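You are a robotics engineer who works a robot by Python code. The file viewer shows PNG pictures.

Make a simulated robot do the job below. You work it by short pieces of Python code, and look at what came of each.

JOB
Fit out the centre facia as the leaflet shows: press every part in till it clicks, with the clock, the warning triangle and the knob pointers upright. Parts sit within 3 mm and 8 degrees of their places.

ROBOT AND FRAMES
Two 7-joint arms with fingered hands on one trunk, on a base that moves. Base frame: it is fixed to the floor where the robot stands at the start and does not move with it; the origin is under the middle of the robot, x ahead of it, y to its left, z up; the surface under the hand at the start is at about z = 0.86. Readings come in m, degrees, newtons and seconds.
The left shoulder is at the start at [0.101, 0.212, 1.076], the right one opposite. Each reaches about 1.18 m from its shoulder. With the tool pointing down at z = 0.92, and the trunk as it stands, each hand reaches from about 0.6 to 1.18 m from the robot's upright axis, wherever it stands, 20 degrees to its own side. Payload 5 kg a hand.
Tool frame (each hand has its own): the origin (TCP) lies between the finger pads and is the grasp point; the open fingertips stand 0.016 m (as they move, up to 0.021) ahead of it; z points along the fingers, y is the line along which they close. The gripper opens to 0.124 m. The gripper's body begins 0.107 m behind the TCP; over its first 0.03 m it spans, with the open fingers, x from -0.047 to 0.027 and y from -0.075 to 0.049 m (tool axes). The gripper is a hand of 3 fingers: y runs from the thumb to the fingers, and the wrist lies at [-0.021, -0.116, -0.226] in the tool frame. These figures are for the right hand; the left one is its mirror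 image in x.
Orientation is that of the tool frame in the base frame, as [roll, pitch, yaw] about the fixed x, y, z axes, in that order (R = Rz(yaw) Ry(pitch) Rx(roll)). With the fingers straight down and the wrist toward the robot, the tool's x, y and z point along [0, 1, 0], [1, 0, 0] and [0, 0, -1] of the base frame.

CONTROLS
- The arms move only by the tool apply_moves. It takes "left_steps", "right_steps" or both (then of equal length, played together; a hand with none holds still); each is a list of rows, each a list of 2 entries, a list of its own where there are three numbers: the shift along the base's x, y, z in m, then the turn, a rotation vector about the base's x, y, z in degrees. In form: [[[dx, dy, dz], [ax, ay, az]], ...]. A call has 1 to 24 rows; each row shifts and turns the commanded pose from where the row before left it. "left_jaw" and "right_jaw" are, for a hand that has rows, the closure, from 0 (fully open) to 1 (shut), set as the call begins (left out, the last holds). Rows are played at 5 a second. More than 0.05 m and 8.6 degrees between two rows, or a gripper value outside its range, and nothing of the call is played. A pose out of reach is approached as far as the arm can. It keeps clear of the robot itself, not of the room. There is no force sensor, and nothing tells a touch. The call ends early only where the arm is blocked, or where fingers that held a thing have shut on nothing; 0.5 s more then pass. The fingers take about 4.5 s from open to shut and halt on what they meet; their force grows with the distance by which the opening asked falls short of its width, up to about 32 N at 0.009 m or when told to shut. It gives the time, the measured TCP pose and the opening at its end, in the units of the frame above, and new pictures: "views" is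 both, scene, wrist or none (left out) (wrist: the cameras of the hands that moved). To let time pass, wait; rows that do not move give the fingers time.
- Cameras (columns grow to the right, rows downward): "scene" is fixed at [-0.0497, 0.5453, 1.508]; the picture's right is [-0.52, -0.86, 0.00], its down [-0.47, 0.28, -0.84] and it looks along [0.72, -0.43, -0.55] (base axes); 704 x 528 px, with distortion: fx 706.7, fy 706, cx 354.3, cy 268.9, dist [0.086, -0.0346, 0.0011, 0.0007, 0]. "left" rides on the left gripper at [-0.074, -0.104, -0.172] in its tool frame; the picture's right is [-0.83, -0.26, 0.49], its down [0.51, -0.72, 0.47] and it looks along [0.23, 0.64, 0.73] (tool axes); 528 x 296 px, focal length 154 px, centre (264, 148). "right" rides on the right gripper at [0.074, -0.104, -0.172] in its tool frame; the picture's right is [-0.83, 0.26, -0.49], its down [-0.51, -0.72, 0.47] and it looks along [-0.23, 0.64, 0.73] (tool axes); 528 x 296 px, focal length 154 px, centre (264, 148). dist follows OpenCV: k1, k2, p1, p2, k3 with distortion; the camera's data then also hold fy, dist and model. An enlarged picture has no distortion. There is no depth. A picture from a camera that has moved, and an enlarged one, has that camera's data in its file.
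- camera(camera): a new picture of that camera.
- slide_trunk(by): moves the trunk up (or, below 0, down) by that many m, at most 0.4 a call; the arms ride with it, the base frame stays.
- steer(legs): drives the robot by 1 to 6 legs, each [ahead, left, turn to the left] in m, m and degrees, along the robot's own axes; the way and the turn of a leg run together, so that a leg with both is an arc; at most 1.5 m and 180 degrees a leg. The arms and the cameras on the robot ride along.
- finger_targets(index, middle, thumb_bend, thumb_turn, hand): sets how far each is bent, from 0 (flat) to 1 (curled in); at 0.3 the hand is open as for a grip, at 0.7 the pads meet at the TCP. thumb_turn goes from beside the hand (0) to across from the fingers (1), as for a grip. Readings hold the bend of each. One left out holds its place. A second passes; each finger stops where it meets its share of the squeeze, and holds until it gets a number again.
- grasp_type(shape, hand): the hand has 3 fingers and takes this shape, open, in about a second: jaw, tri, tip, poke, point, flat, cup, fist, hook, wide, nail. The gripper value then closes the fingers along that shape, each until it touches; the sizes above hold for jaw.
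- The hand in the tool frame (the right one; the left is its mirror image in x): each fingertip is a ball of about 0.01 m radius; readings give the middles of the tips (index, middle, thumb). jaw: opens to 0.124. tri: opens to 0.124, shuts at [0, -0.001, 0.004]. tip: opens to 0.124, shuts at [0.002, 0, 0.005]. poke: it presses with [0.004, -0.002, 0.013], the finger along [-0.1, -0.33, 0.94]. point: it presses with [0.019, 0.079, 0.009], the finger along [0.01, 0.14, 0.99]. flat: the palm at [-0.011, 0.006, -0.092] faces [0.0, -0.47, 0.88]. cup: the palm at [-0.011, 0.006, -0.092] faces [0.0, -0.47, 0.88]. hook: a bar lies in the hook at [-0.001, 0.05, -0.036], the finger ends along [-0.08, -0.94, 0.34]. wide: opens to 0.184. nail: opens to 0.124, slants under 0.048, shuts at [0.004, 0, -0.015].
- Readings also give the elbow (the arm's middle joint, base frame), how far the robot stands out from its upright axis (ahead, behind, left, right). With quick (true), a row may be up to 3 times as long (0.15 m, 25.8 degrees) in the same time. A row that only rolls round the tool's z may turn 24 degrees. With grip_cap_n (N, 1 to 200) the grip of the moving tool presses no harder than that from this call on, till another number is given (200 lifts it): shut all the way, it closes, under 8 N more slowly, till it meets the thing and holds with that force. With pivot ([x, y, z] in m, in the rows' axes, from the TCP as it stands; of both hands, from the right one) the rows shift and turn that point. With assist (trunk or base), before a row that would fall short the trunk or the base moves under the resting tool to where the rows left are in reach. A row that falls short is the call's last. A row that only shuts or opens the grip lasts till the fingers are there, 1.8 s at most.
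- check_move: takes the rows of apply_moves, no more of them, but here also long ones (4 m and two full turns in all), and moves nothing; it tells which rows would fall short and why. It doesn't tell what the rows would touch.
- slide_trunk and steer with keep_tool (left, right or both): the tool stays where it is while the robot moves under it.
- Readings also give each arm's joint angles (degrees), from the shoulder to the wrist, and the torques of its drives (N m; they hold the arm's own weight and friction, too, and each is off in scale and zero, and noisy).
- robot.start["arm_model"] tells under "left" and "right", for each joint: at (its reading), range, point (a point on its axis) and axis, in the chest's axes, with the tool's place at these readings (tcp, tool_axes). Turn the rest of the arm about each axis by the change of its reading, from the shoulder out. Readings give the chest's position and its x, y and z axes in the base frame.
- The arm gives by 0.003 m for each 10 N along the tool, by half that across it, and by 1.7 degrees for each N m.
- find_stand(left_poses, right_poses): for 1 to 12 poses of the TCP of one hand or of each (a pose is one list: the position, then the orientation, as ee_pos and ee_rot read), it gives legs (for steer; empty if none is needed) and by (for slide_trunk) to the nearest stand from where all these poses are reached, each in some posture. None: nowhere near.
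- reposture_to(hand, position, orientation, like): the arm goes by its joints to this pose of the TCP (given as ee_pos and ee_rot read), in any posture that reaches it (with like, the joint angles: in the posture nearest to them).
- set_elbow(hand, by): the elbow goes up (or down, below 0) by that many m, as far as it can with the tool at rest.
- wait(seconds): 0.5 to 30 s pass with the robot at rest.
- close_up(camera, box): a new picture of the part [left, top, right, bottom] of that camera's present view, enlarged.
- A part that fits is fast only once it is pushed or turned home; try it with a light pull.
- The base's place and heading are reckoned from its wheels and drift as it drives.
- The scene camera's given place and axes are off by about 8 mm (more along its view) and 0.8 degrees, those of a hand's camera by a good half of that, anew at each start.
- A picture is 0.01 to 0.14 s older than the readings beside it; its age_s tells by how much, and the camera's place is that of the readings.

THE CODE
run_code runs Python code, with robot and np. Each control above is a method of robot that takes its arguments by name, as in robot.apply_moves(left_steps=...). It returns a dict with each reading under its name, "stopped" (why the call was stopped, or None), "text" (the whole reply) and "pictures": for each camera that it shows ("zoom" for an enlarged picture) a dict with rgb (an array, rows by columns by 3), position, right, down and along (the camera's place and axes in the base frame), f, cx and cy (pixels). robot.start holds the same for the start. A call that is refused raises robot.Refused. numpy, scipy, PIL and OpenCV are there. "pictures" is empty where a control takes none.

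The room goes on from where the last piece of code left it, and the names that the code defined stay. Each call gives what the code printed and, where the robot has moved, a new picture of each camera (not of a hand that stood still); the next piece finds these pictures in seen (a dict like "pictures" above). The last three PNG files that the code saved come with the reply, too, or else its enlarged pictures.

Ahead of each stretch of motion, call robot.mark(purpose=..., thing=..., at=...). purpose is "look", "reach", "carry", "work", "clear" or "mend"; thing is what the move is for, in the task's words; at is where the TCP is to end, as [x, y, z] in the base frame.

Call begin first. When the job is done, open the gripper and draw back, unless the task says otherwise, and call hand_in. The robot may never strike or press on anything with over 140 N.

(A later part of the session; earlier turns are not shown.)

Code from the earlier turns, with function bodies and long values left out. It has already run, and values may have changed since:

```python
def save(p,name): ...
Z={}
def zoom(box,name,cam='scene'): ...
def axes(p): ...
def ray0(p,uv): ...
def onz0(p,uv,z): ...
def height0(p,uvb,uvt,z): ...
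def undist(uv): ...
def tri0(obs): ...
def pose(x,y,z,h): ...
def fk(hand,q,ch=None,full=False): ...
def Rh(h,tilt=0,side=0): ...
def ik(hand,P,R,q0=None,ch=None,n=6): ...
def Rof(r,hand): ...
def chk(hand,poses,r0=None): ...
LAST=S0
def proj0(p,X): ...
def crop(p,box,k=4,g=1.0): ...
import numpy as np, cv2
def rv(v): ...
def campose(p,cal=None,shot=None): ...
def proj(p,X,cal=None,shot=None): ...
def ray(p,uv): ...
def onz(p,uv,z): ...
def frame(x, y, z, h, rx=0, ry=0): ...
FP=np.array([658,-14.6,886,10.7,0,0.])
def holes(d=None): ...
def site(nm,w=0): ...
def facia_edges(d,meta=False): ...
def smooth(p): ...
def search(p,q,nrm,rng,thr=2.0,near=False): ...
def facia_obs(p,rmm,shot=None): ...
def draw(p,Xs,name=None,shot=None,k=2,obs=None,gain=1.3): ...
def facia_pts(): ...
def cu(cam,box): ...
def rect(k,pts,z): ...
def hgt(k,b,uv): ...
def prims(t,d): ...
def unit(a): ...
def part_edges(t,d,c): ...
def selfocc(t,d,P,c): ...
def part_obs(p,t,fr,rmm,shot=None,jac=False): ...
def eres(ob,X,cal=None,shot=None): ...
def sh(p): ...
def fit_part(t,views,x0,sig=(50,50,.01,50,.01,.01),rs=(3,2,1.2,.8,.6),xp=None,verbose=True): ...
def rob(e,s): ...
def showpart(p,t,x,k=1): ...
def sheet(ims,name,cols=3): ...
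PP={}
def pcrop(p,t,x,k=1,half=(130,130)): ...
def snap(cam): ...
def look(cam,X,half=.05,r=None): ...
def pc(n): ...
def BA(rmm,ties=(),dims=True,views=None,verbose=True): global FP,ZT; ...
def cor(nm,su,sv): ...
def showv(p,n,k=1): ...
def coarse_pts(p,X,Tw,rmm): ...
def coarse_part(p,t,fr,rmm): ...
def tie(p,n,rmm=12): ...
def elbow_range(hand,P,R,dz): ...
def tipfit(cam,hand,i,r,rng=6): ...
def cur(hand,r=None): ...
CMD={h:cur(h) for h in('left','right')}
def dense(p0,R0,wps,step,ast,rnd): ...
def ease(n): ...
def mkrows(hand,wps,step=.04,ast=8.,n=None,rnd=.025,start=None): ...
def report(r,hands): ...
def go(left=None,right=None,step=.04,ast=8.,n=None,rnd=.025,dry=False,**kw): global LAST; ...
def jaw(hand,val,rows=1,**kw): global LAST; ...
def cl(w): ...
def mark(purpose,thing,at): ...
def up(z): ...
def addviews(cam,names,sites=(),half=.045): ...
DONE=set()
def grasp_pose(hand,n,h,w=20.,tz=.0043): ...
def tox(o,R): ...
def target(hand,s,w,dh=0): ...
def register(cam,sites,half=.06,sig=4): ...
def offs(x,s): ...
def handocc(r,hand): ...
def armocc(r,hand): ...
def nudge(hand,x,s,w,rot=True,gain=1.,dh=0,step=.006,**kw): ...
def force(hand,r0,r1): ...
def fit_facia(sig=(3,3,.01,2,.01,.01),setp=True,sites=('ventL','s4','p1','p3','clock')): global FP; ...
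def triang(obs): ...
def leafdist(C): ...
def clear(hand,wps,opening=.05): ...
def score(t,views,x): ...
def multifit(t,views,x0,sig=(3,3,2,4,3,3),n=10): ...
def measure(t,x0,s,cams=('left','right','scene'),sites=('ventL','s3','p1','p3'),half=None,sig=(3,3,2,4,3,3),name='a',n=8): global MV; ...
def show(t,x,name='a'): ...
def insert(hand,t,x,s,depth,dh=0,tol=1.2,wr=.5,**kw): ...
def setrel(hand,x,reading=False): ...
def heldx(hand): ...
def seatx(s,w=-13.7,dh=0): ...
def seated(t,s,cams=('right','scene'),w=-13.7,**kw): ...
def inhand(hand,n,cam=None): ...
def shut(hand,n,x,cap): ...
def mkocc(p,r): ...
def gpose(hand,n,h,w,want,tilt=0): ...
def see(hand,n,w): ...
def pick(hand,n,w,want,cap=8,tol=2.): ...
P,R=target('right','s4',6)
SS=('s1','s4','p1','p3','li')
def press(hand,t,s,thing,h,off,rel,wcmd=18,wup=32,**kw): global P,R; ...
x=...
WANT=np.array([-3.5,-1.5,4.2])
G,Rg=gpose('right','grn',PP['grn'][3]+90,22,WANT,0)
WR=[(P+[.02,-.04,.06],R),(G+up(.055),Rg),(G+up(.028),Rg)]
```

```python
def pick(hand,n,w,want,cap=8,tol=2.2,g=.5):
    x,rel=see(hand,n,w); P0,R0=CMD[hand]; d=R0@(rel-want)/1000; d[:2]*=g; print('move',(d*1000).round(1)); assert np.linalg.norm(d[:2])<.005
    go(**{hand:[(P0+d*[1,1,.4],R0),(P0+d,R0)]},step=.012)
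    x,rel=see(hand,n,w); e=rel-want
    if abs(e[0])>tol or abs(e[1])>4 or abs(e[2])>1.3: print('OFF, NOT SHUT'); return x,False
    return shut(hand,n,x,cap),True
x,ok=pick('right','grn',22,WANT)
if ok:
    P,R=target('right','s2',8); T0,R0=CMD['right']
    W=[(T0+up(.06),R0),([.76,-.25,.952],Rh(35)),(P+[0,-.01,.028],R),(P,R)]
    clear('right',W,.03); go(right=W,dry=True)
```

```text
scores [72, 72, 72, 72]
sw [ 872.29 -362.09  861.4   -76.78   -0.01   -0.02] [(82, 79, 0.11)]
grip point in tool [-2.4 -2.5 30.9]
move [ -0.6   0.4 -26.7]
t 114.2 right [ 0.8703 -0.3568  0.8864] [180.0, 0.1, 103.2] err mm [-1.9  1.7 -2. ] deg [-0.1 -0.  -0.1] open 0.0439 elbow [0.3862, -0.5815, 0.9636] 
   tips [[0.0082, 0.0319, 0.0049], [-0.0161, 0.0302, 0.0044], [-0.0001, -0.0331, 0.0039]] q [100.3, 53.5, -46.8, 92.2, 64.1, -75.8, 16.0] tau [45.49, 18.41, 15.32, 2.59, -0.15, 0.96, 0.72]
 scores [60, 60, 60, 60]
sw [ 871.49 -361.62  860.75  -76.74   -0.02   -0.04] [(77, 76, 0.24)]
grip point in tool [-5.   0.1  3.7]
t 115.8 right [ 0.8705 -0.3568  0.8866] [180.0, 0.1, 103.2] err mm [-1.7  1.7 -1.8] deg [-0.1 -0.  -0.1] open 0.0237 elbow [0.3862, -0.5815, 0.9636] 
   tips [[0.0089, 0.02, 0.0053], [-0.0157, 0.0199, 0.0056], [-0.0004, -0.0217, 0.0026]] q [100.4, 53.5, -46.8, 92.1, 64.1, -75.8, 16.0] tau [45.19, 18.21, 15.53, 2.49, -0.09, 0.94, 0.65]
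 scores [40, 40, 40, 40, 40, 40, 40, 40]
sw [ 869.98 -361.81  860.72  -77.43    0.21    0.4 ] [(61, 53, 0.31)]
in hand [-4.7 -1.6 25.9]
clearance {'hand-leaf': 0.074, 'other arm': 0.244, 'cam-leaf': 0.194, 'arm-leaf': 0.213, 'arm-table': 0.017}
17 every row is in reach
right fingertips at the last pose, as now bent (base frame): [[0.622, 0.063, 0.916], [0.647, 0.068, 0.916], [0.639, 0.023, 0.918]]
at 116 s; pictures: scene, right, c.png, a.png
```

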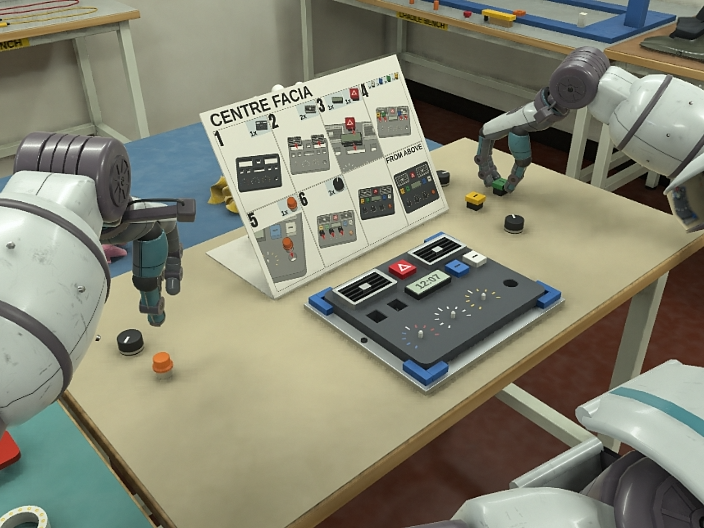

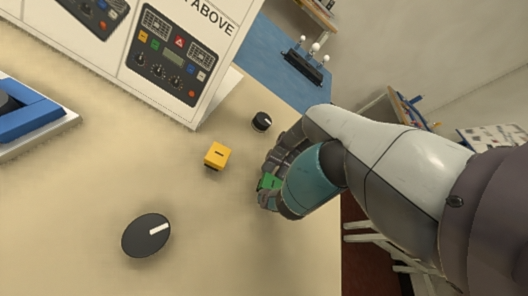

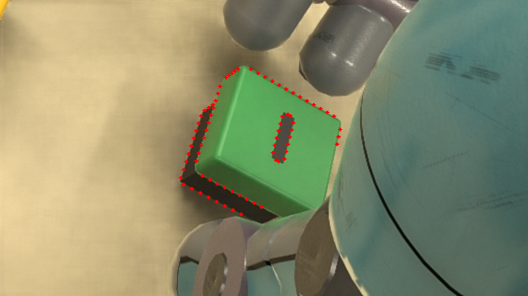

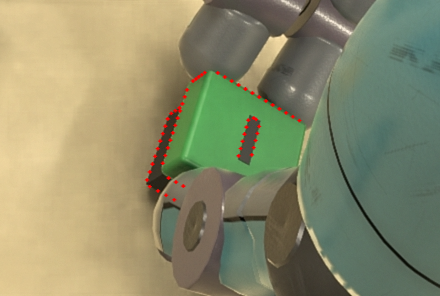

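```python
mark('carry','green switch',target('right','s2',-3)[0])
go(right=[(T0+up(.055),R0)],step=.025)
LAST=robot.set_elbow(hand='right',by=.14); report(LAST,['right'])
W=W[1:]; clear('right',W,.03)
go(right=W,step=.035)
SS=('s1','s2','p1','p2','p3')
x=measure('sw',heldx('right'),'s2',sites=SS); setrel('right',x)
```

```text
t 117.1 right [ 0.8706 -0.3583  0.9419] [180.0, 0.1, 103.2] err mm [-1.6  0.2 -1.5] deg [-0.1 -0.  -0.1] open 0.0235 elbow [0.3996, -0.5767, 0.9812] 
   tips [[0.0091, 0.0192, 0.0044], [-0.0157, 0.0199, 0.0056], [0.0002, -0.023, 0.0028]] q [104.5, 52.5, -45.5, 91.2, 65.4, -80.6, 15.3] tau [46.04, 14.47, 14.6, 2.34, -0.19, 0.94, 0.68]
t 119.2 right [ 0.8711 -0.3583  0.9414] [179.9, -0.2, 103.7] err mm [-1.1  0.2 -2. ] deg [ 0.2 -0.1  0.4] open 0.0235 elbow [0.3693, -0.6072, 1.118] 
   tips [[0.0091, 0.0192, 0.0044], [-0.0157, 0.0199, 0.0056], [0.0002, -0.023, 0.0028]] q [136.0, 59.6, -92.3, 91.0, 82.7, -60.5, 20.6] tau [44.6, -3.57, 17.4, -1.8, -0.09, 0.87, 0.7]
clearance {'hand-leaf': 0.071, 'other arm': 0.244, 'cam-leaf': 0.22, 'arm-leaf': 0.213, 'arm-table': 0.173}
t 122.8 right [0.6354 0.045  0.9218] [179.5, 0.3, -169.4] err mm [-0.3  0.1 -0.5] deg [0.1 0.1 0.1] open 0.021 elbow [0.5017, -0.4719, 1.0969] 
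   tips [[0.0091, 0.0192, 0.0044], [-0.0144, 0.0192, 0.0044], [0.0004, -0.0225, 0.0045]] q [128.6, 37.1, -84.1, 108.4, 112.6, -63.6, -32.5] tau [46.27, 2.09, 16.12, -1.36, 0.99, 0.77, 0.75]
 reg left [-0.1   0.15  0.55 -0.03 -0.03 -0.02] [(82, 79), (88, 85), (89, 86), (57, 55), (43, 38)]
 reg right [-0.53  0.32  0.64  0.05  0.08  0.02] [(64, 47), (55, 41), (69, 58), (87, 68), (59, 51)]
 scores [93, 92, 92, 92, 92, 92, 46, 43]
sw [638.97  44.69 895.24  10.05   1.48   1.62] [(40, 20, 0.3), (61, 56, 0.37), (74, 47, 0.34)]
  >> off from s2 u,v,w [-0.66 -1.72  6.77] yaw 0.2 tilt [1.5 1.6]
in hand [-3.  -1.  27.1]
at 123 s; pictures: scene, right, a.png
```

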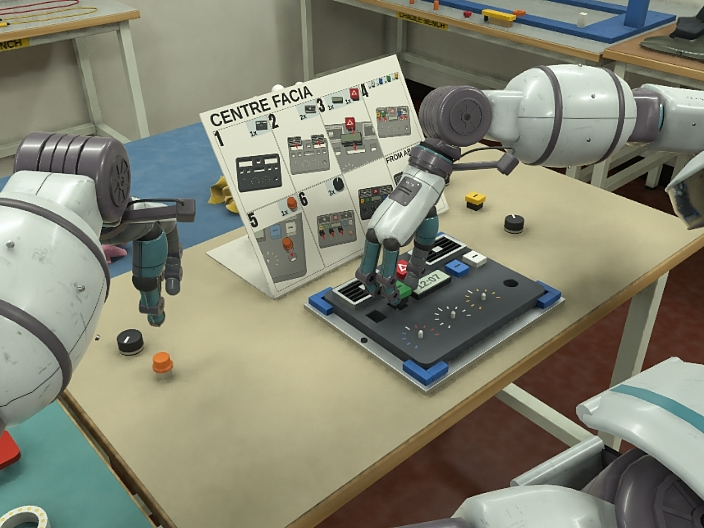

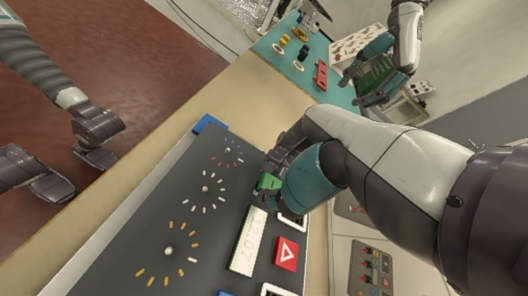

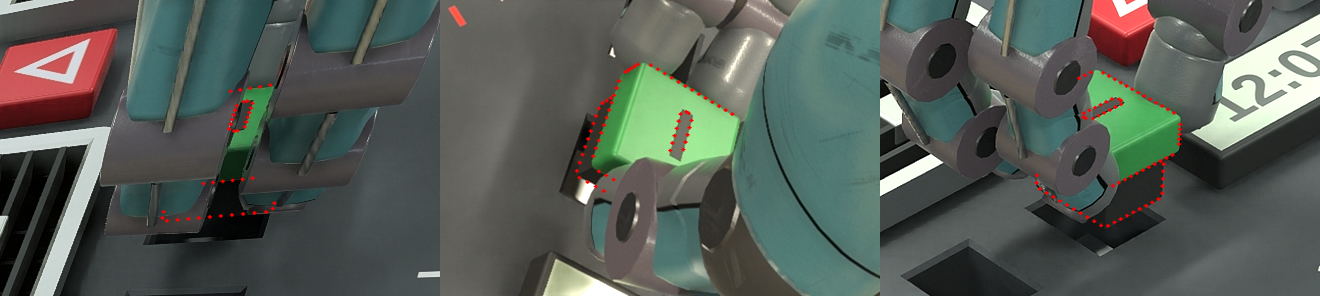

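```python
x,ok=insert('right','sw',x,'s2',3.2,wr=1.,tol=1.,sites=SS)
sheet([MV[-1]['rgb']],'b')
```

```text
t 123.7 right [0.6357 0.0445 0.9158] [-178.6, 1.8, -169.5] err mm [-1.1 -0.7 -0.6] deg [ 0.  -0.1  0.2] open 0.0231 elbow [0.5056, -0.4703, 1.0994] 
   tips [[0.0091, 0.0192, 0.0044], [-0.0144, 0.0192, 0.0044], [0.0, -0.0233, 0.0034]] q [129.0, 36.7, -84.9, 109.2, 110.2, -63.6, -31.5] tau [46.83, 1.94, 15.96, -1.62, 1.0, 0.78, 0.7]
 reg left [-0.17  0.17  0.55 -0.03 -0.02 -0.03] [(71, 68), (82, 82), (79, 76), (52, 52), (34, 32)]
 reg right [-1.92 -1.12  0.46  0.01  0.12 -0.12] [(62, 42), (48, 32), (65, 55), (86, 67), (58, 48)]
 scores [88, 88, 88, 86]
sw [639.72  43.38 889.47   9.69  -2.02  -0.21] [(38, 16, 0.71), (65, 57, 0.29), (71, 50, 0.27)]
  >> off from s2 u,v,w [ 0.75 -1.2   0.99] yaw -0.1 tilt [-2.  -0.2]
in hand [-1.8 -1.7 27.1]
NOT ALIGNED
at 124 s; pictures: scene, right, a.png, b.png
```

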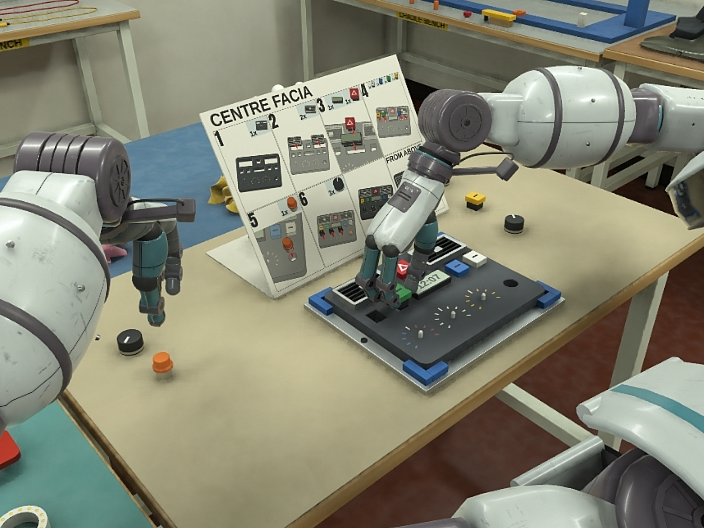

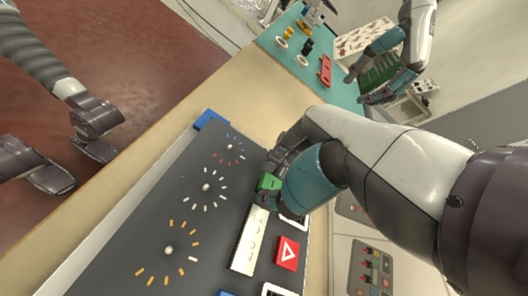

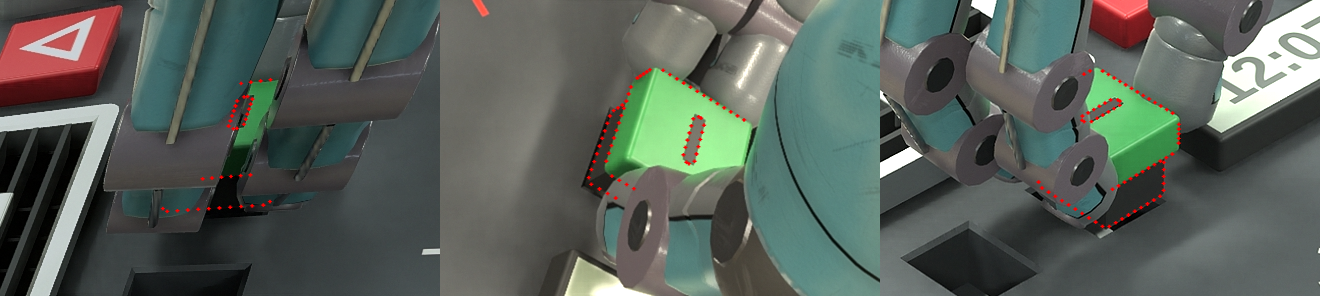

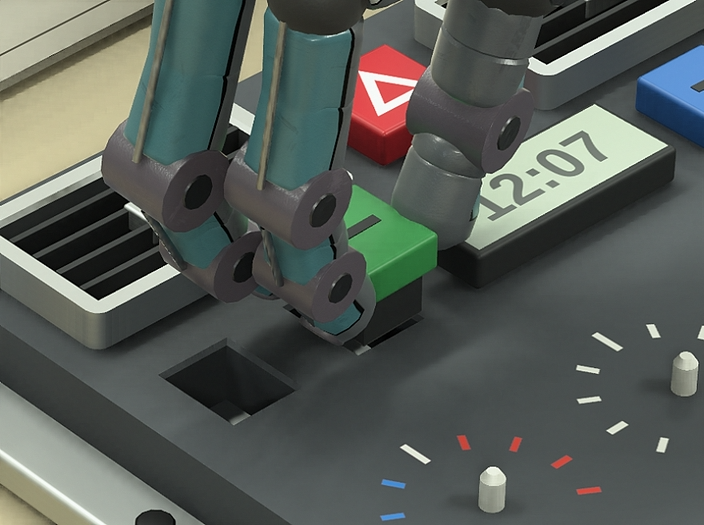

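```python
x=measure('sw',x,'s2',sites=SS,cams=('right','scene'),n=4)
P0,R0=CMD['right']; d=site('s2',-3.2)-x[:3]/1000
go(right=[(P0+d*[1,1,.1],R0),(P0+d,R0)],step=.002,rnd=0)
x=measure('sw',heldx('right'),'s2',sites=SS,cams=('right','scene'),n=4)
sheet([MV[-1]['rgb']],'b')
```

```text
reg right [-1.86 -1.04  0.5   0.02  0.11 -0.1 ] [(60, 45), (46, 33), (64, 55), (86, 64), (59, 49)]
 scores [82, 82, 82, 81]
sw [639.72  43.28 889.45   9.54  -2.4   -0.17] [(65, 57, 0.25), (71, 49, 0.36)]
  >> off from s2 u,v,w [ 0.85 -1.22  0.98] yaw -0.3 tilt [-2.4 -0.2]
t 124.7 right [0.636  0.0469 0.9092] [-178.6, 1.6, -169.4] err mm [-1.8  0.6 -3.1] deg [-0.   0.1  0.3] open 0.0231 elbow [0.5045, -0.4723, 1.0947] 
   tips [[0.0091, 0.0192, 0.0044], [-0.0144, 0.0192, 0.0044], [0.0, -0.0233, 0.0034]] q [128.7, 36.6, -85.0, 109.1, 109.9, -63.4, -31.5] tau [46.96, 2.07, 16.14, -1.55, 0.96, 0.73, 0.66]
 reg right [ 0.15  0.51 -0.09 -0.01  0.17 -0.04] [(63, 43), (52, 39), (68, 56), (79, 68), (59, 51)]
 scores [71, 71, 71, 71]
sw [640.36  44.21 884.83   9.63  -2.16  -0.15] [(50, 45, 0.16), (52, 43, 0.3)]
  >> off from s2 u,v,w [ 0.05 -0.43 -3.64] yaw -0.2 tilt [-2.2 -0.1]
at 125 s; pictures: scene, right, a.png, b.png
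```

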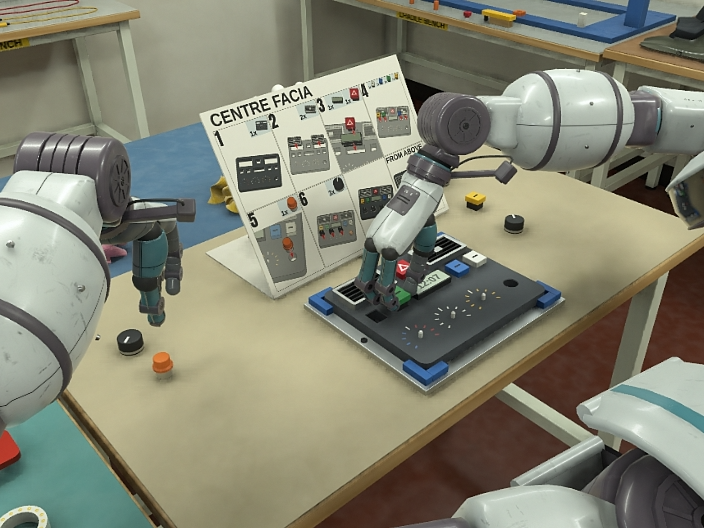

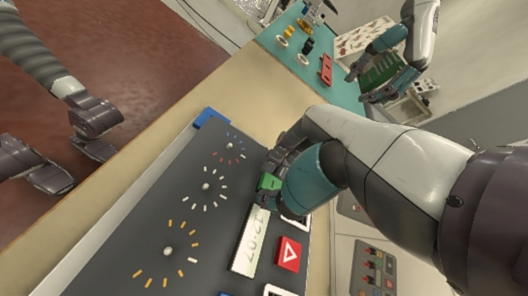

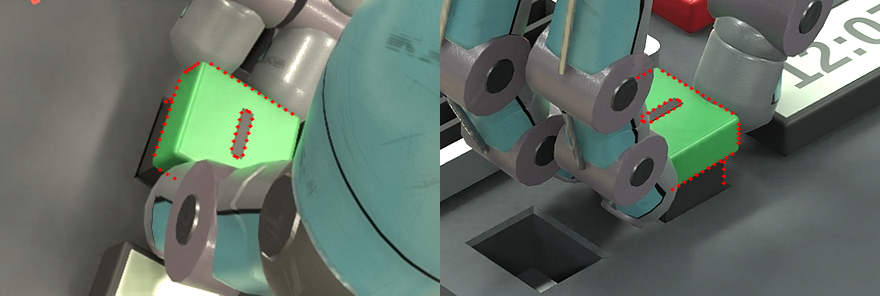

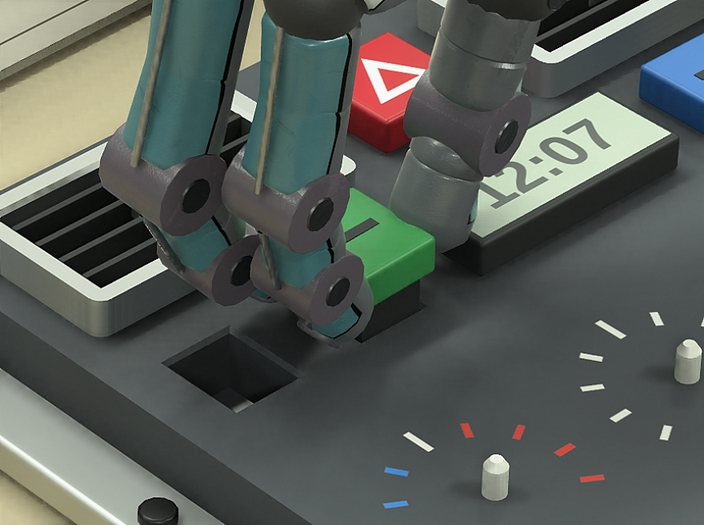

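```python
x=press('right','sw','s2','green switch',FP[3]+90,(-2,-1),.031,sites=('s1','p1','p2','p3'),cams=('right','scene'),wcmd=19,wup=34)
```

```text
t 126.1 right [0.6359 0.0474 0.9096] [-178.6, 1.8, -169.5] err mm [-1.9  1.1 -2.7] deg [ 0.  -0.1  0.2] open 0.0308 elbow [0.5046, -0.4704, 1.0967] 
   tips [[0.0093, 0.0233, 0.0058], [-0.0146, 0.0228, 0.0047], [0.0, -0.0261, 0.0038]] q [128.7, 36.6, -85.0, 109.1, 109.9, -63.3, -31.5] tau [47.11, 2.16, 15.67, -2.34, 0.76, 0.27, 0.64]
t 126.8 right [0.6367 0.0437 0.9204] [179.9, 0.2, -170.0] err mm [-1.9 -1.3 -2.1] deg [ 0.1 -0.2  0.2] open 0.0307 elbow [0.5041, -0.4728, 1.0959] 
   tips [[0.0089, 0.0239, 0.0053], [-0.0147, 0.0242, 0.005], [0.0004, -0.0288, 0.0043]] q [128.4, 36.9, -83.9, 108.2, 112.0, -64.0, -31.8] tau [46.72, 0.84, 16.1, -1.46, 0.97, 0.69, 0.69]
facia [652.05 -20.96 888.47   9.84   0.01  -0.01] change [-0.01 -0.18  0.    0.01  0.    0.  ] 420 376
 reg right [ 0.19 -0.37  0.25  0.09  0.08 -0.05] [(60, 56), (71, 67), (74, 68), (45, 45)]
 scores [93, 93, 93, 93]
sw [640.89  44.27 875.43   9.09   0.41   0.37] [(55, 52, 0.13), (59, 53, 0.21)]
  >> off from s2 u,v,w [ -0.1    0.15 -13.04] yaw -0.7 tilt [0.4 0.4]
t 128.5 right [0.6365 0.0441 0.9204] [-180.0, 0.3, -170.0] err mm [-2.1 -0.9 -2.1] deg [ 0.1 -0.3  0.2] open 0.0001 elbow [0.5026, -0.4689, 1.0934] 
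   tips [[0.0079, 0.0086, 0.0048], [-0.0154, 0.0036, 0.0043], [-0.0004, -0.0069, 0.0035]] q [128.4, 36.9, -83.9, 108.2, 112.0, -64.0, -31.8] tau [47.11, 1.48, 16.17, -1.56, 1.09, 0.68, 0.69]
t 129.7 right [0.6369 0.0449 0.9151] [179.8, 0.0, -170.1] err mm [-1.7 -0.1  7.6] deg [0.2 0.  0.1] open 0.0001 elbow [0.5041, -0.4713, 1.0944] 
   tips [[0.0086, 0.007, 0.0054], [-0.0154, 0.0036, 0.0043], [-0.0004, -0.0069, 0.0035]] q [128.5, 36.9, -84.8, 108.0, 112.3, -63.2, -32.3] tau [36.08, -1.01, 7.08, -0.6, -0.02, -0.37, 0.35]
  force on thing about [ -0.   4. -19.]
facia [652.05 -20.96 888.47   9.83   0.01  -0.  ] change [-0. -0.  0. -0.  0.  0.] 418 372
 reg right [-0.47 -1.14  0.23  0.1  -0.   -0.08] [(48, 44), (62, 56), (72, 65), (47, 45)]
 scores [61, 61, 61, 61]
sw [640.79  44.28 874.39   9.86   0.59  -0.21] [(38, 31, 0.13), (44, 38, 0.21)]
  >> off from s2 u,v,w [ -0.13   0.05 -14.09] yaw 0.0 tilt [ 0.6 -0.2]
at 130 s; pictures: scene, right, a.png
```

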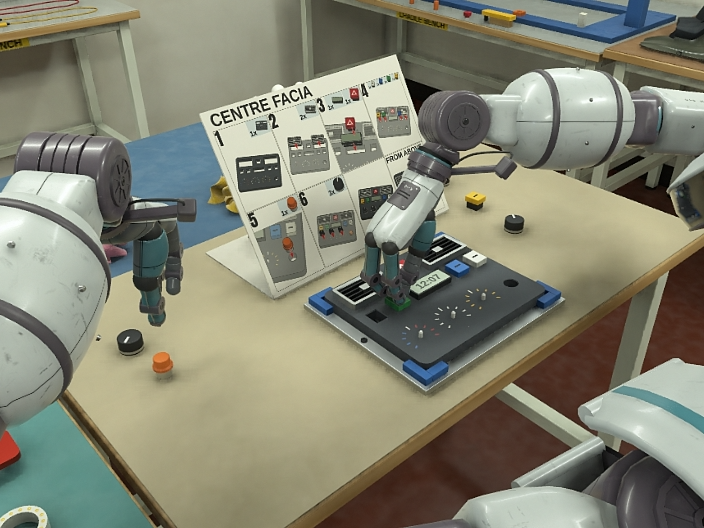

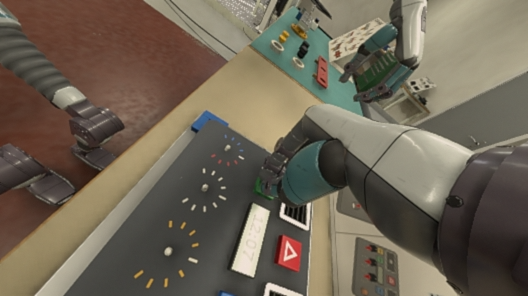

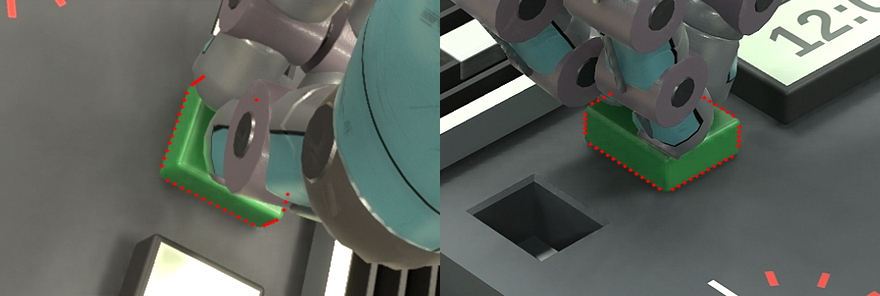

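```python
mark('clear','green switch',P+up(.042))
go(right=[(P+up(.042),R)],step=.015)
WANT=np.array([-3.,-1.5,4.2]); G,Rg=gpose('right','yel',PP['yel'][3],22,WANT,3)
WR=[(P+[.02,-.04,.06],Rh(92)),([.78,-.26,.945],Rg),(G+up(.055),Rg),(G+up(.028),Rg)]
clear('right',WR+[(G,Rg)],.044); go(right=WR+[(G,Rg)],dry=True)
```

```text
t 130.7 right [0.6371 0.045  0.9291] [179.8, -0.1, -170.0] err mm [-1.5  0.  -1.4] deg [0.2 0.1 0.2] open 0.0001 elbow [0.509, -0.4718, 1.0995] 
   tips [[0.0086, 0.007, 0.0054], [-0.0154, 0.0036, 0.0043], [-0.0009, -0.0062, 0.0031]] q [129.1, 36.8, -83.7, 107.9, 113.0, -64.4, -31.8] tau [47.8, 2.36, 16.42, -2.0, 1.19, 0.66, 0.67]
clearance {'hand-leaf': 0.014, 'other arm': 0.237, 'cam-leaf': 0.2, 'arm-leaf': 0.197, 'arm-table': 0.161}
16 every row is in reach
right fingertips at the last pose, as now bent (base frame): [[0.856, -0.268, 0.881], [0.859, -0.292, 0.882], [0.845, -0.28, 0.882]]
at 131 s; pictures: scene, right
```

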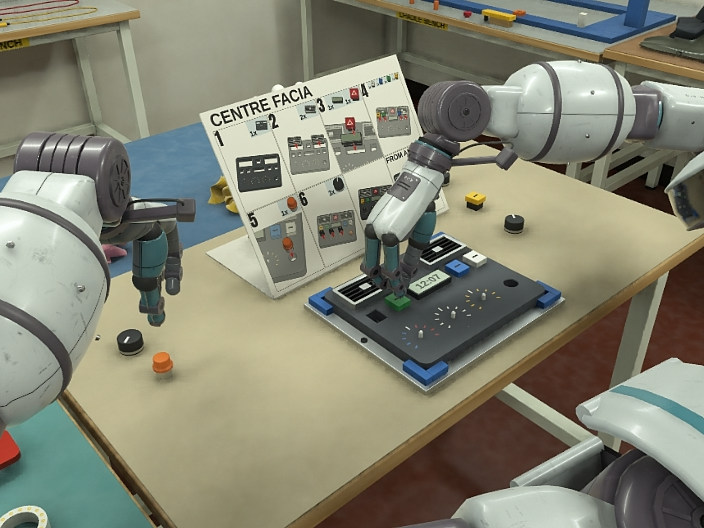

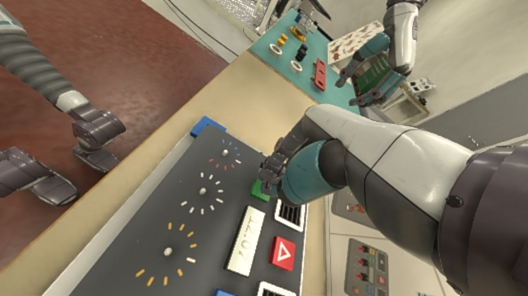

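```python
c=onz(Z['g'],(139,327),.861); print(c); assert c[1]>-.241
mark('reach','yellow switch',G)
go(right=WR,step=.035,right_jaw=cl(.044))
fit_facia(); seated('sw','s2',cams=('left','scene'),sites=SS,name='b')
see('right','yel',22);
```

```text
[ 0.8674 -0.23    0.861 ]
t 134.4 right [ 0.8508 -0.2783  0.9133] [177.1, 0.1, 106.0] err mm [-1.9  0.  -1.9] deg [-0.1  0.1  0.3] open 0.0416 elbow [0.3818, -0.5972, 1.1146] 
   tips [[0.0094, 0.0314, 0.0055], [-0.0164, 0.0311, 0.005], [0.0003, -0.0336, 0.0031]] q [134.9, 58.3, -94.0, 99.8, 75.4, -56.7, 30.9] tau [43.72, -2.27, 17.14, -1.66, -0.48, 0.88, 0.75]
facia [652.05 -20.96 888.47   9.84   0.01  -0.01] change [ 0.  0.  0.  0.  0. -0.] 454 410
 reg left [-0.48  0.01 -1.39  0.01 -0.04  0.11] [(69, 69), (77, 77), (74, 74), (48, 47), (40, 38)]
 scores [117, 117, 117, 117]
sw [640.5   44.44 874.36   9.84   0.89   0.57] [(74, 72, 0.21), (74, 72, 0.24)]
  >> off from s2 u,v,w [ -0.34  -0.21 -14.11] yaw 0.0 tilt [0.9 0.6]
 scores [72, 72, 72, 72]
sw [ 850.94 -281.04  861.2    15.69   -0.     -0.02] [(82, 81, 0.15)]
grip point in tool [-2.6 -2.1 30. ]
at 134 s; pictures: scene, right, b.png, c.png
```

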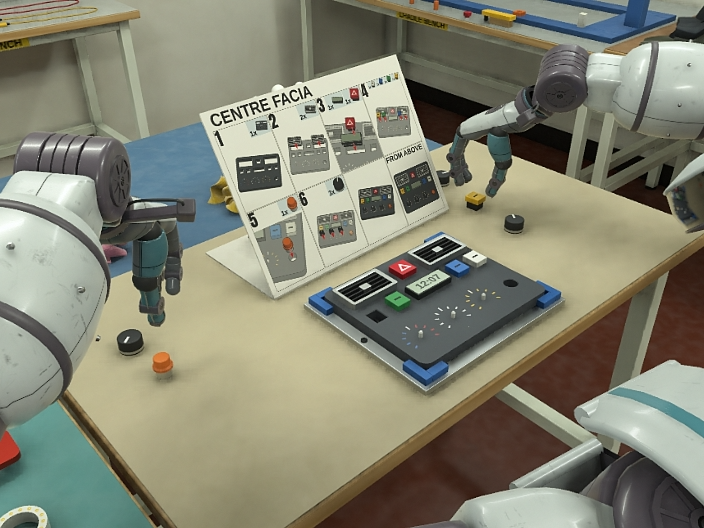

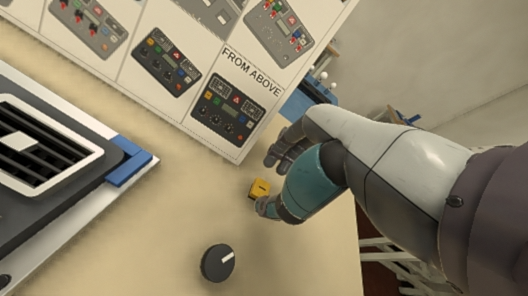

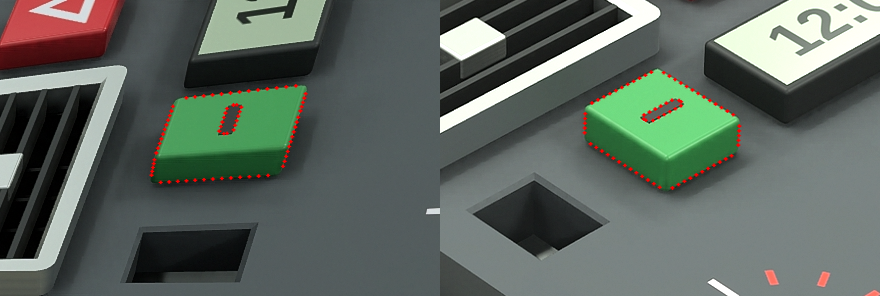

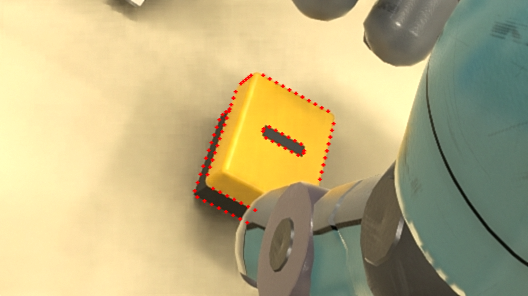

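```python
x,ok=pick('right','yel',22,WANT)
if ok:
    P,R=target('right','s1',8); T0,R0=CMD['right']
    W=[(T0+up(.055),R0),([.77,-.24,.952],R),(P+[0,-.01,.028],R),(P,R)]
    clear('right',W,.03); go(right=W,dry=True)
```

```text
scores [72, 72, 72, 72]
sw [ 850.94 -281.04  861.21   15.7    -0.     -0.02] [(82, 81, 0.14)]
grip point in tool [-2.6 -2.1 30. ]
move [  0.3   0.3 -25.8]
t 135.6 right [ 0.8525 -0.2787  0.8876] [177.1, 0.1, 106.0] err mm [-0.4 -0.7 -1.8] deg [-0.1  0.1  0.3] open 0.0416 elbow [0.3783, -0.6006, 1.1023] 
   tips [[0.0094, 0.0314, 0.0055], [-0.0164, 0.0311, 0.005], [0.0003, -0.0336, 0.0031]] q [132.6, 58.4, -94.1, 100.1, 73.4, -55.0, 31.8] tau [44.8, -0.92, 17.42, -1.57, -0.48, 0.81, 0.74]
 scores [64, 64, 64, 64]
sw [ 853.27 -282.15  861.88   15.82   -0.02   -0.03] [(80, 78, 0.3)]
grip point in tool [-3.5 -0.4  3.7]
t 137.1 right [ 0.8525 -0.2787  0.888 ] [177.0, 0.1, 106.0] err mm [-0.4 -0.7 -1.4] deg [-0.1 -0.   0.3] open 0.0252 elbow [0.3783, -0.6006, 1.1023] 
   tips [[0.0101, 0.0238, 0.0046], [-0.016, 0.023, 0.0053], [-0.0006, -0.0219, 0.0041]] q [132.7, 58.4, -94.1, 100.1, 73.4, -55.0, 31.8] tau [44.31, -1.47, 17.0, -1.57, -0.44, 0.87, 0.73]
 scores [53, 53, 53, 53, 53, 53, 53, 53]
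sw [ 853.88 -281.93  861.98   13.21   -0.59    0.13] [(66, 62, 0.15)]
in hand [-3.4 -0.9 26. ]
clearance {'hand-leaf': 0.016, 'other arm': 0.183, 'cam-leaf': 0.201, 'arm-leaf': 0.197, 'arm-table': 0.166}
15 every row is in reach
right fingertips at the last pose, as now bent (base frame): [[0.653, 0.102, 0.917], [0.657, 0.078, 0.917], [0.61, 0.083, 0.915]]
at 137 s; pictures: scene, right, c.png, a.png
```

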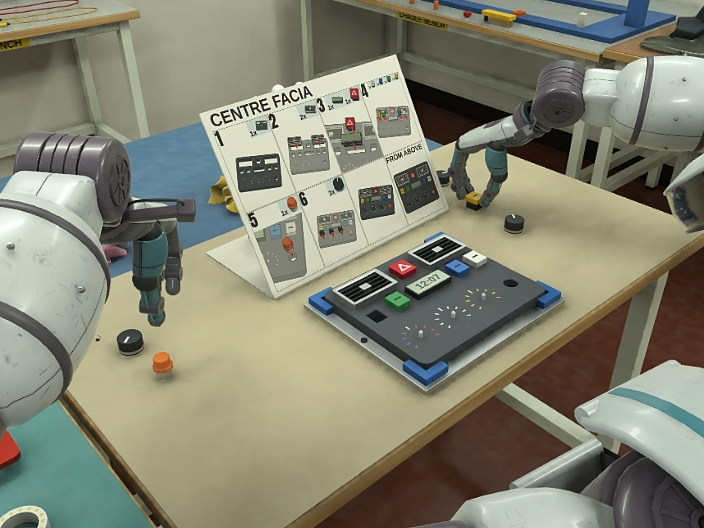

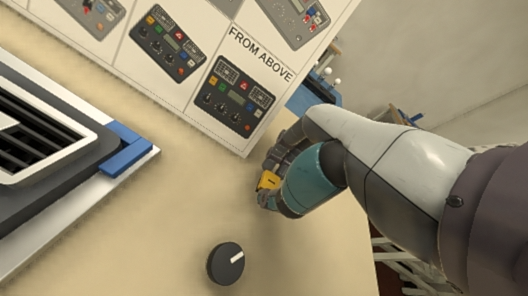

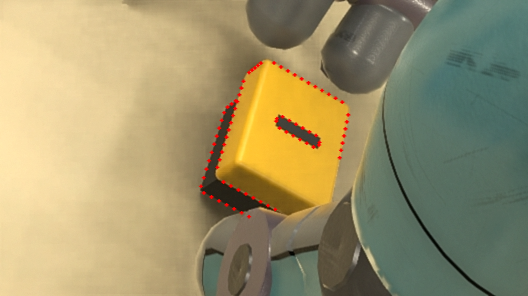

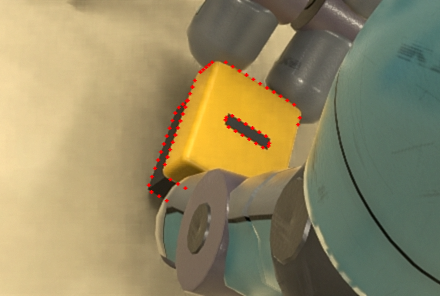

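```python
mark('carry','yellow switch',target('right','s1',-3)[0])
go(right=W,step=.035)
x=measure('sw',heldx('right'),'s1',sites=SS); setrel('right',x)
```

```text
t 141.0 right [0.6313 0.0882 0.9213] [176.7, -0.7, 102.8] err mm [-1.  -0.4 -1.2] deg [0.3 0.  0.2] open 0.0248 elbow [0.5307, -0.4066, 1.1681] 
   tips [[0.0101, 0.0238, 0.0046], [-0.016, 0.023, 0.0053], [-0.0006, -0.0219, 0.0041]] q [138.8, 28.1, -93.4, 125.9, 59.7, -82.6, 88.9] tau [43.1, 1.69, 14.86, -2.63, -1.66, 0.17, 0.78]
 reg left [-0.35  0.33 -1.33  0.06 -0.03  0.09] [(56, 51), (68, 61), (63, 58), (22, 21), (12, 12)]
 reg right [ 0.23 -0.06 -0.4   0.13  0.11  0.02] [(32, 25), (40, 32), (53, 53), (73, 73), (56, 55)]
 scores [158, 152, 152, 152, 152, 152, 152, 152]
sw [632.45  85.61 894.07  10.17   0.44   0.36] [(94, 73, 0.23), (68, 60, 0.24), (80, 62, 0.36)]
  >> off from s1 u,v,w [-0.24 -1.11  5.59] yaw 0.3 tilt [0.4 0.4]
in hand [-3.2 -2.2 28.4]
at 141 s; pictures: scene, right, a.png
```

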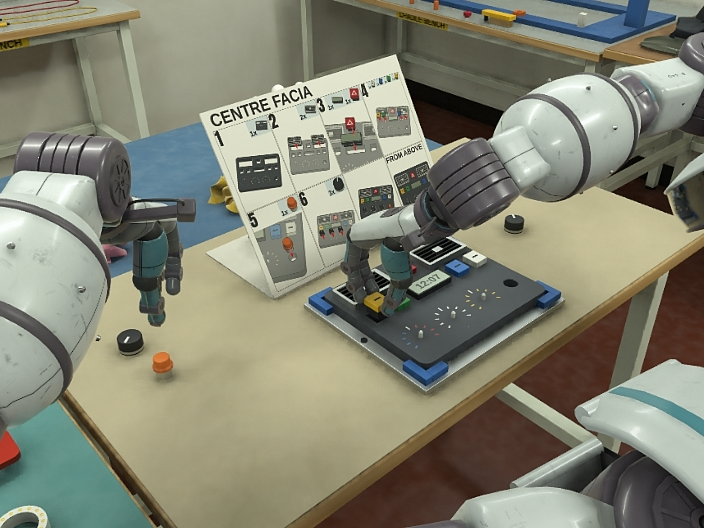

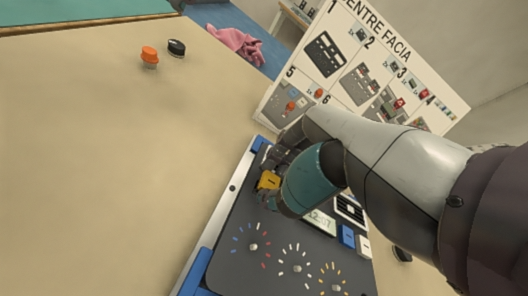

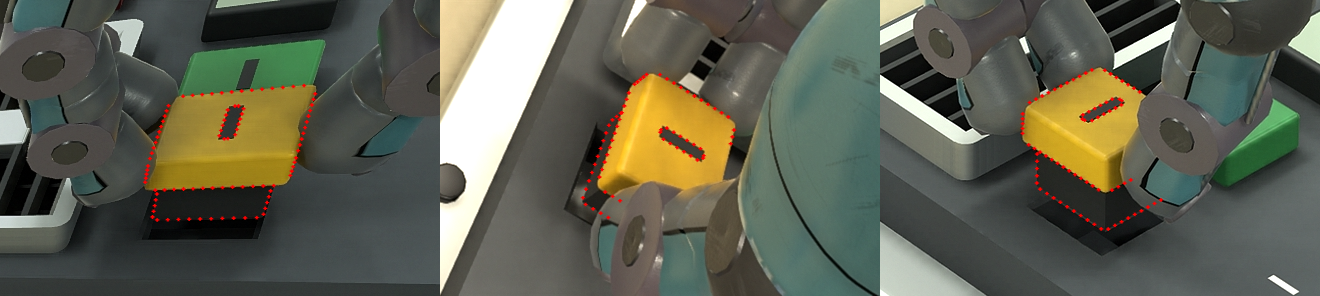

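```python
x,ok=insert('right','sw',x,'s1',3.4,wr=1.,tol=1.,sites=SS)
sheet([MV[0]['rgb']],'b')
```

```text
t 141.7 right [0.6333 0.0877 0.9157] [176.3, -0.4, 102.8] err mm [ 0.  -1.1 -2.2] deg [ 0.5 -0.1  0.5] open 0.0248 elbow [0.5313, -0.4047, 1.1656] 
   tips [[0.0101, 0.0238, 0.0046], [-0.016, 0.023, 0.0053], [-0.0006, -0.0219, 0.0041]] q [138.5, 27.9, -93.8, 126.1, 58.8, -82.8, 89.2] tau [43.26, 1.43, 14.64, -3.39, -1.76, 0.13, 0.69]
 reg left [-1.29 -0.25 -1.03 -0.01  0.06  0.17] [(55, 46), (56, 50), (56, 52), (16, 16), (12, 12)]
 reg right [-0.74  0.63 -0.17 -0.02  0.13  0.02] [(35, 26), (38, 30), (53, 53), (70, 68), (52, 51)]
 scores [151, 151, 151, 151]
sw [633.    85.77 889.48  10.18   0.33   0.07] [(88, 70, 0.33), (68, 60, 0.34), (80, 65, 0.34)]
  >> off from s1 u,v,w [-0.3  -0.54  1.  ] yaw 0.3 tilt [0.3 0.1]
in hand [-2.8 -2.7 28.3]
t 142.6 right [0.6329 0.0883 0.911 ] [176.3, -0.4, 102.8] err mm [-0.8 -0.3 -2.5] deg [ 0.5 -0.1  0.5] open 0.0248 elbow [0.5328, -0.4014, 1.1582] 
   tips [[0.0101, 0.0238, 0.0046], [-0.016, 0.023, 0.0053], [-0.0006, -0.0219, 0.0041]] q [138.1, 27.9, -94.0, 126.1, 58.2, -82.7, 89.3] tau [44.68, 2.3, 14.86, -2.62, -1.49, 0.06, 0.7]
 reg left [-0.26  0.39 -1.28  0.05 -0.05  0.08] [(60, 49), (64, 52), (61, 55), (25, 16), (14, 11)]
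 reg right [-0.7   0.33 -1.01 -0.04 -0.05 -0.06] [(32, 24), (37, 30), (54, 54), (71, 68), (53, 50)]
 scores [134, 134, 132, 132]
sw [633.32  85.69 884.57  10.1    0.1    0.15] [(75, 61, 0.19), (52, 48, 0.29), (60, 52, 0.31)]
  >> off from s1 u,v,w [-0.17 -0.24 -3.91] yaw 0.3 tilt [0.1 0.1]
in hand [-2.8 -2.8 28.8]
at 143 s; pictures: scene, right, a.png, b.png
```

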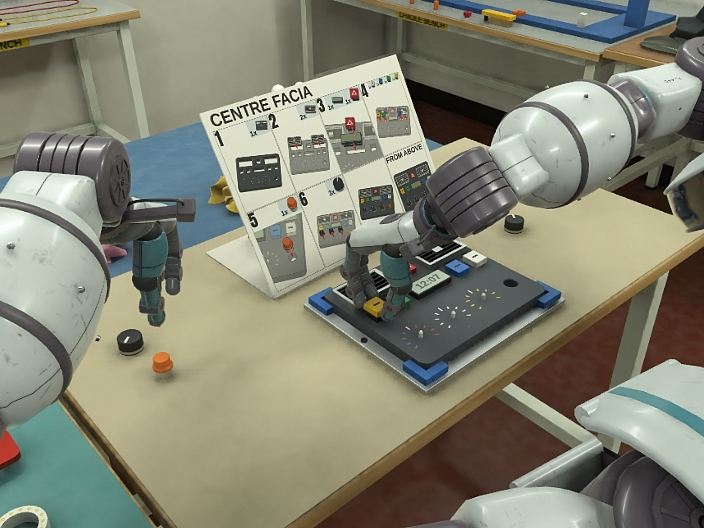

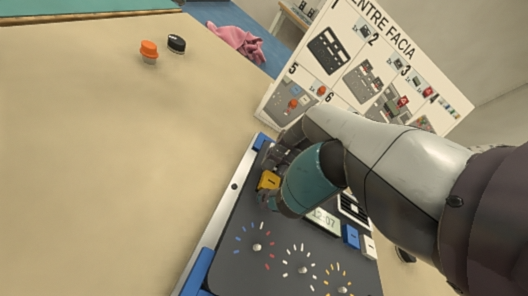

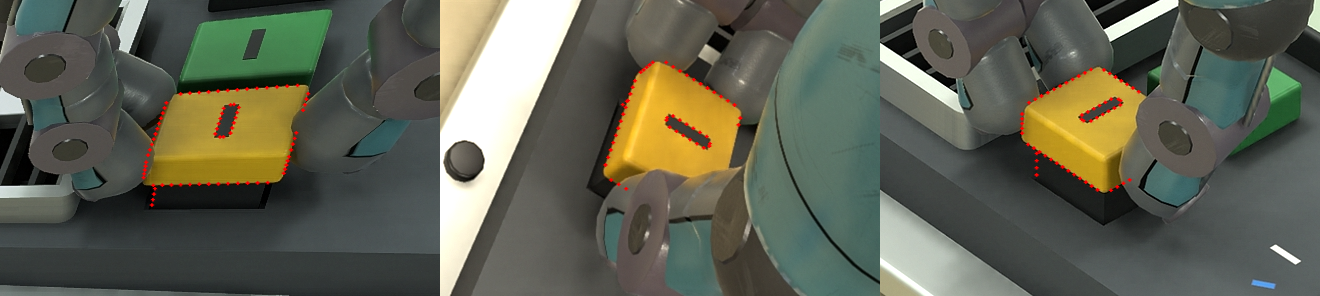

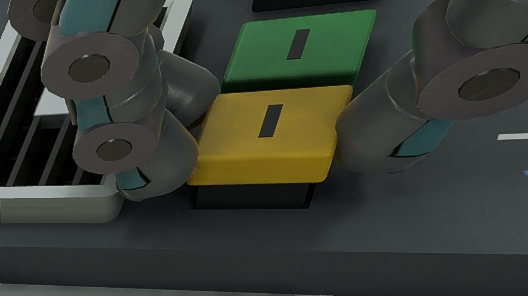

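```python
x=press('right','sw','s1','yellow switch',FP[3]+2,(-3,-2),.035,sites=SS,cams=('left','right','scene'),wcmd=19,wup=34)
```

```text
t 143.8 right [0.6326 0.0882 0.9115] [176.3, -0.3, 102.6] err mm [-1.1 -0.4 -2. ] deg [ 0.4 -0.1  0.3] open 0.0359 elbow [0.5308, -0.4034, 1.1613] 
   tips [[0.0091, 0.0284, 0.0048], [-0.0166, 0.0269, 0.0046], [0.0002, -0.0277, 0.0033]] q [138.1, 27.9, -94.0, 126.1, 58.2, -82.8, 89.3] tau [44.3, 1.03, 14.29, -3.02, -1.63, 0.05, 0.71]
t 144.5 right [0.6331 0.0885 0.9199] [179.9, -0.1, 102.2] err mm [-1.8 -0.4 -2.6] deg [ 0.1 -0.1  0.4] open 0.0368 elbow [0.5332, -0.401, 1.165] 
   tips [[0.0092, 0.0265, 0.0046], [-0.0155, 0.0281, 0.0048], [0.0002, -0.0277, 0.0033]] q [138.7, 27.4, -92.6, 123.7, 63.4, -83.2, 87.0] tau [44.85, 1.82, 14.91, -2.79, -1.55, 0.1, 0.74]
facia [652.05 -20.97 888.47   9.83   0.01  -0.  ] change [ 0.   -0.    0.   -0.01  0.    0.  ] 326 285
 reg left [-0.24  0.32 -1.47  0.02 -0.07  0.08] [(37, 37), (40, 36), (41, 41), (20, 19), (16, 14)]
 reg right [0.8  2.87 3.12 0.02 0.16 0.05] [(20, 20), (18, 18), (31, 17), (46, 31), (45, 30)]
 scores [126, 126, 126, 126]
sw [633.39  85.63 875.42   8.38   0.27   0.39] [(74, 74, 0.16), (57, 15, 0.92), (64, 64, 0.28)]
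  >> off from s1 u,v,w [ -0.1   -0.19 -13.06] yaw -1.5 tilt [0.3 0.4]
t 146.6 right [0.6331 0.0884 0.9199] [179.9, -0.2, 102.2] err mm [-1.8 -0.5 -2.6] deg [ 0.2 -0.1  0.4] open 0.0 elbow [0.5332, -0.401, 1.165] 
   tips [[0.0097, 0.0058, 0.0052], [-0.0155, 0.0051, 0.004], [-0.0005, -0.0089, 0.0024]] q [138.7, 27.4, -92.7, 123.7, 63.3, -83.2, 87.0] tau [44.59, 1.79, 14.66, -3.13, -1.45, 0.1, 0.71]
t 147.8 right [0.6328 0.0886 0.9153] [179.8, -0.3, 102.1] err mm [-2.1 -0.3  7.8] deg [ 0.3 -0.1  0.3] open 0.0 elbow [0.5331, -0.4007, 1.1589] 
   tips [[0.0088, 0.0056, 0.0051], [-0.015, 0.0043, 0.0041], [-0.0016, -0.0078, 0.0036]] q [137.8, 27.4, -92.8, 123.7, 62.5, -83.0, 87.2] tau [33.37, -0.85, 5.81, -2.63, 0.64, 0.03, 0.38]
  force on thing about [  1.   2. -21.]
facia [652.05 -20.97 888.47   9.83   0.01  -0.  ] change [-0. -0.  0.  0.  0.  0.] 319 277
 reg left [-0.12 -0.   -0.52 -0.01  0.01 -0.03] [(39, 39), (48, 48), (42, 41), (26, 24), (22, 20)]
 reg right [ 1.59  2.63  3.47 -0.02  0.09  0.05] [(20, 19), (18, 18), (29, 16), (46, 30), (40, 23)]
 scores [72, 72, 72, 72]
sw [633.57  85.46 874.32   8.6   -0.28  -0.12] [(48, 32, 0.24), (39, 13, 0.29), (49, 39, 0.17)]
  >> off from s1 u,v,w [  0.1   -0.04 -14.17] yaw -1.2 tilt [-0.3 -0.1]
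at 148 s; pictures: scene, right, a.png
```

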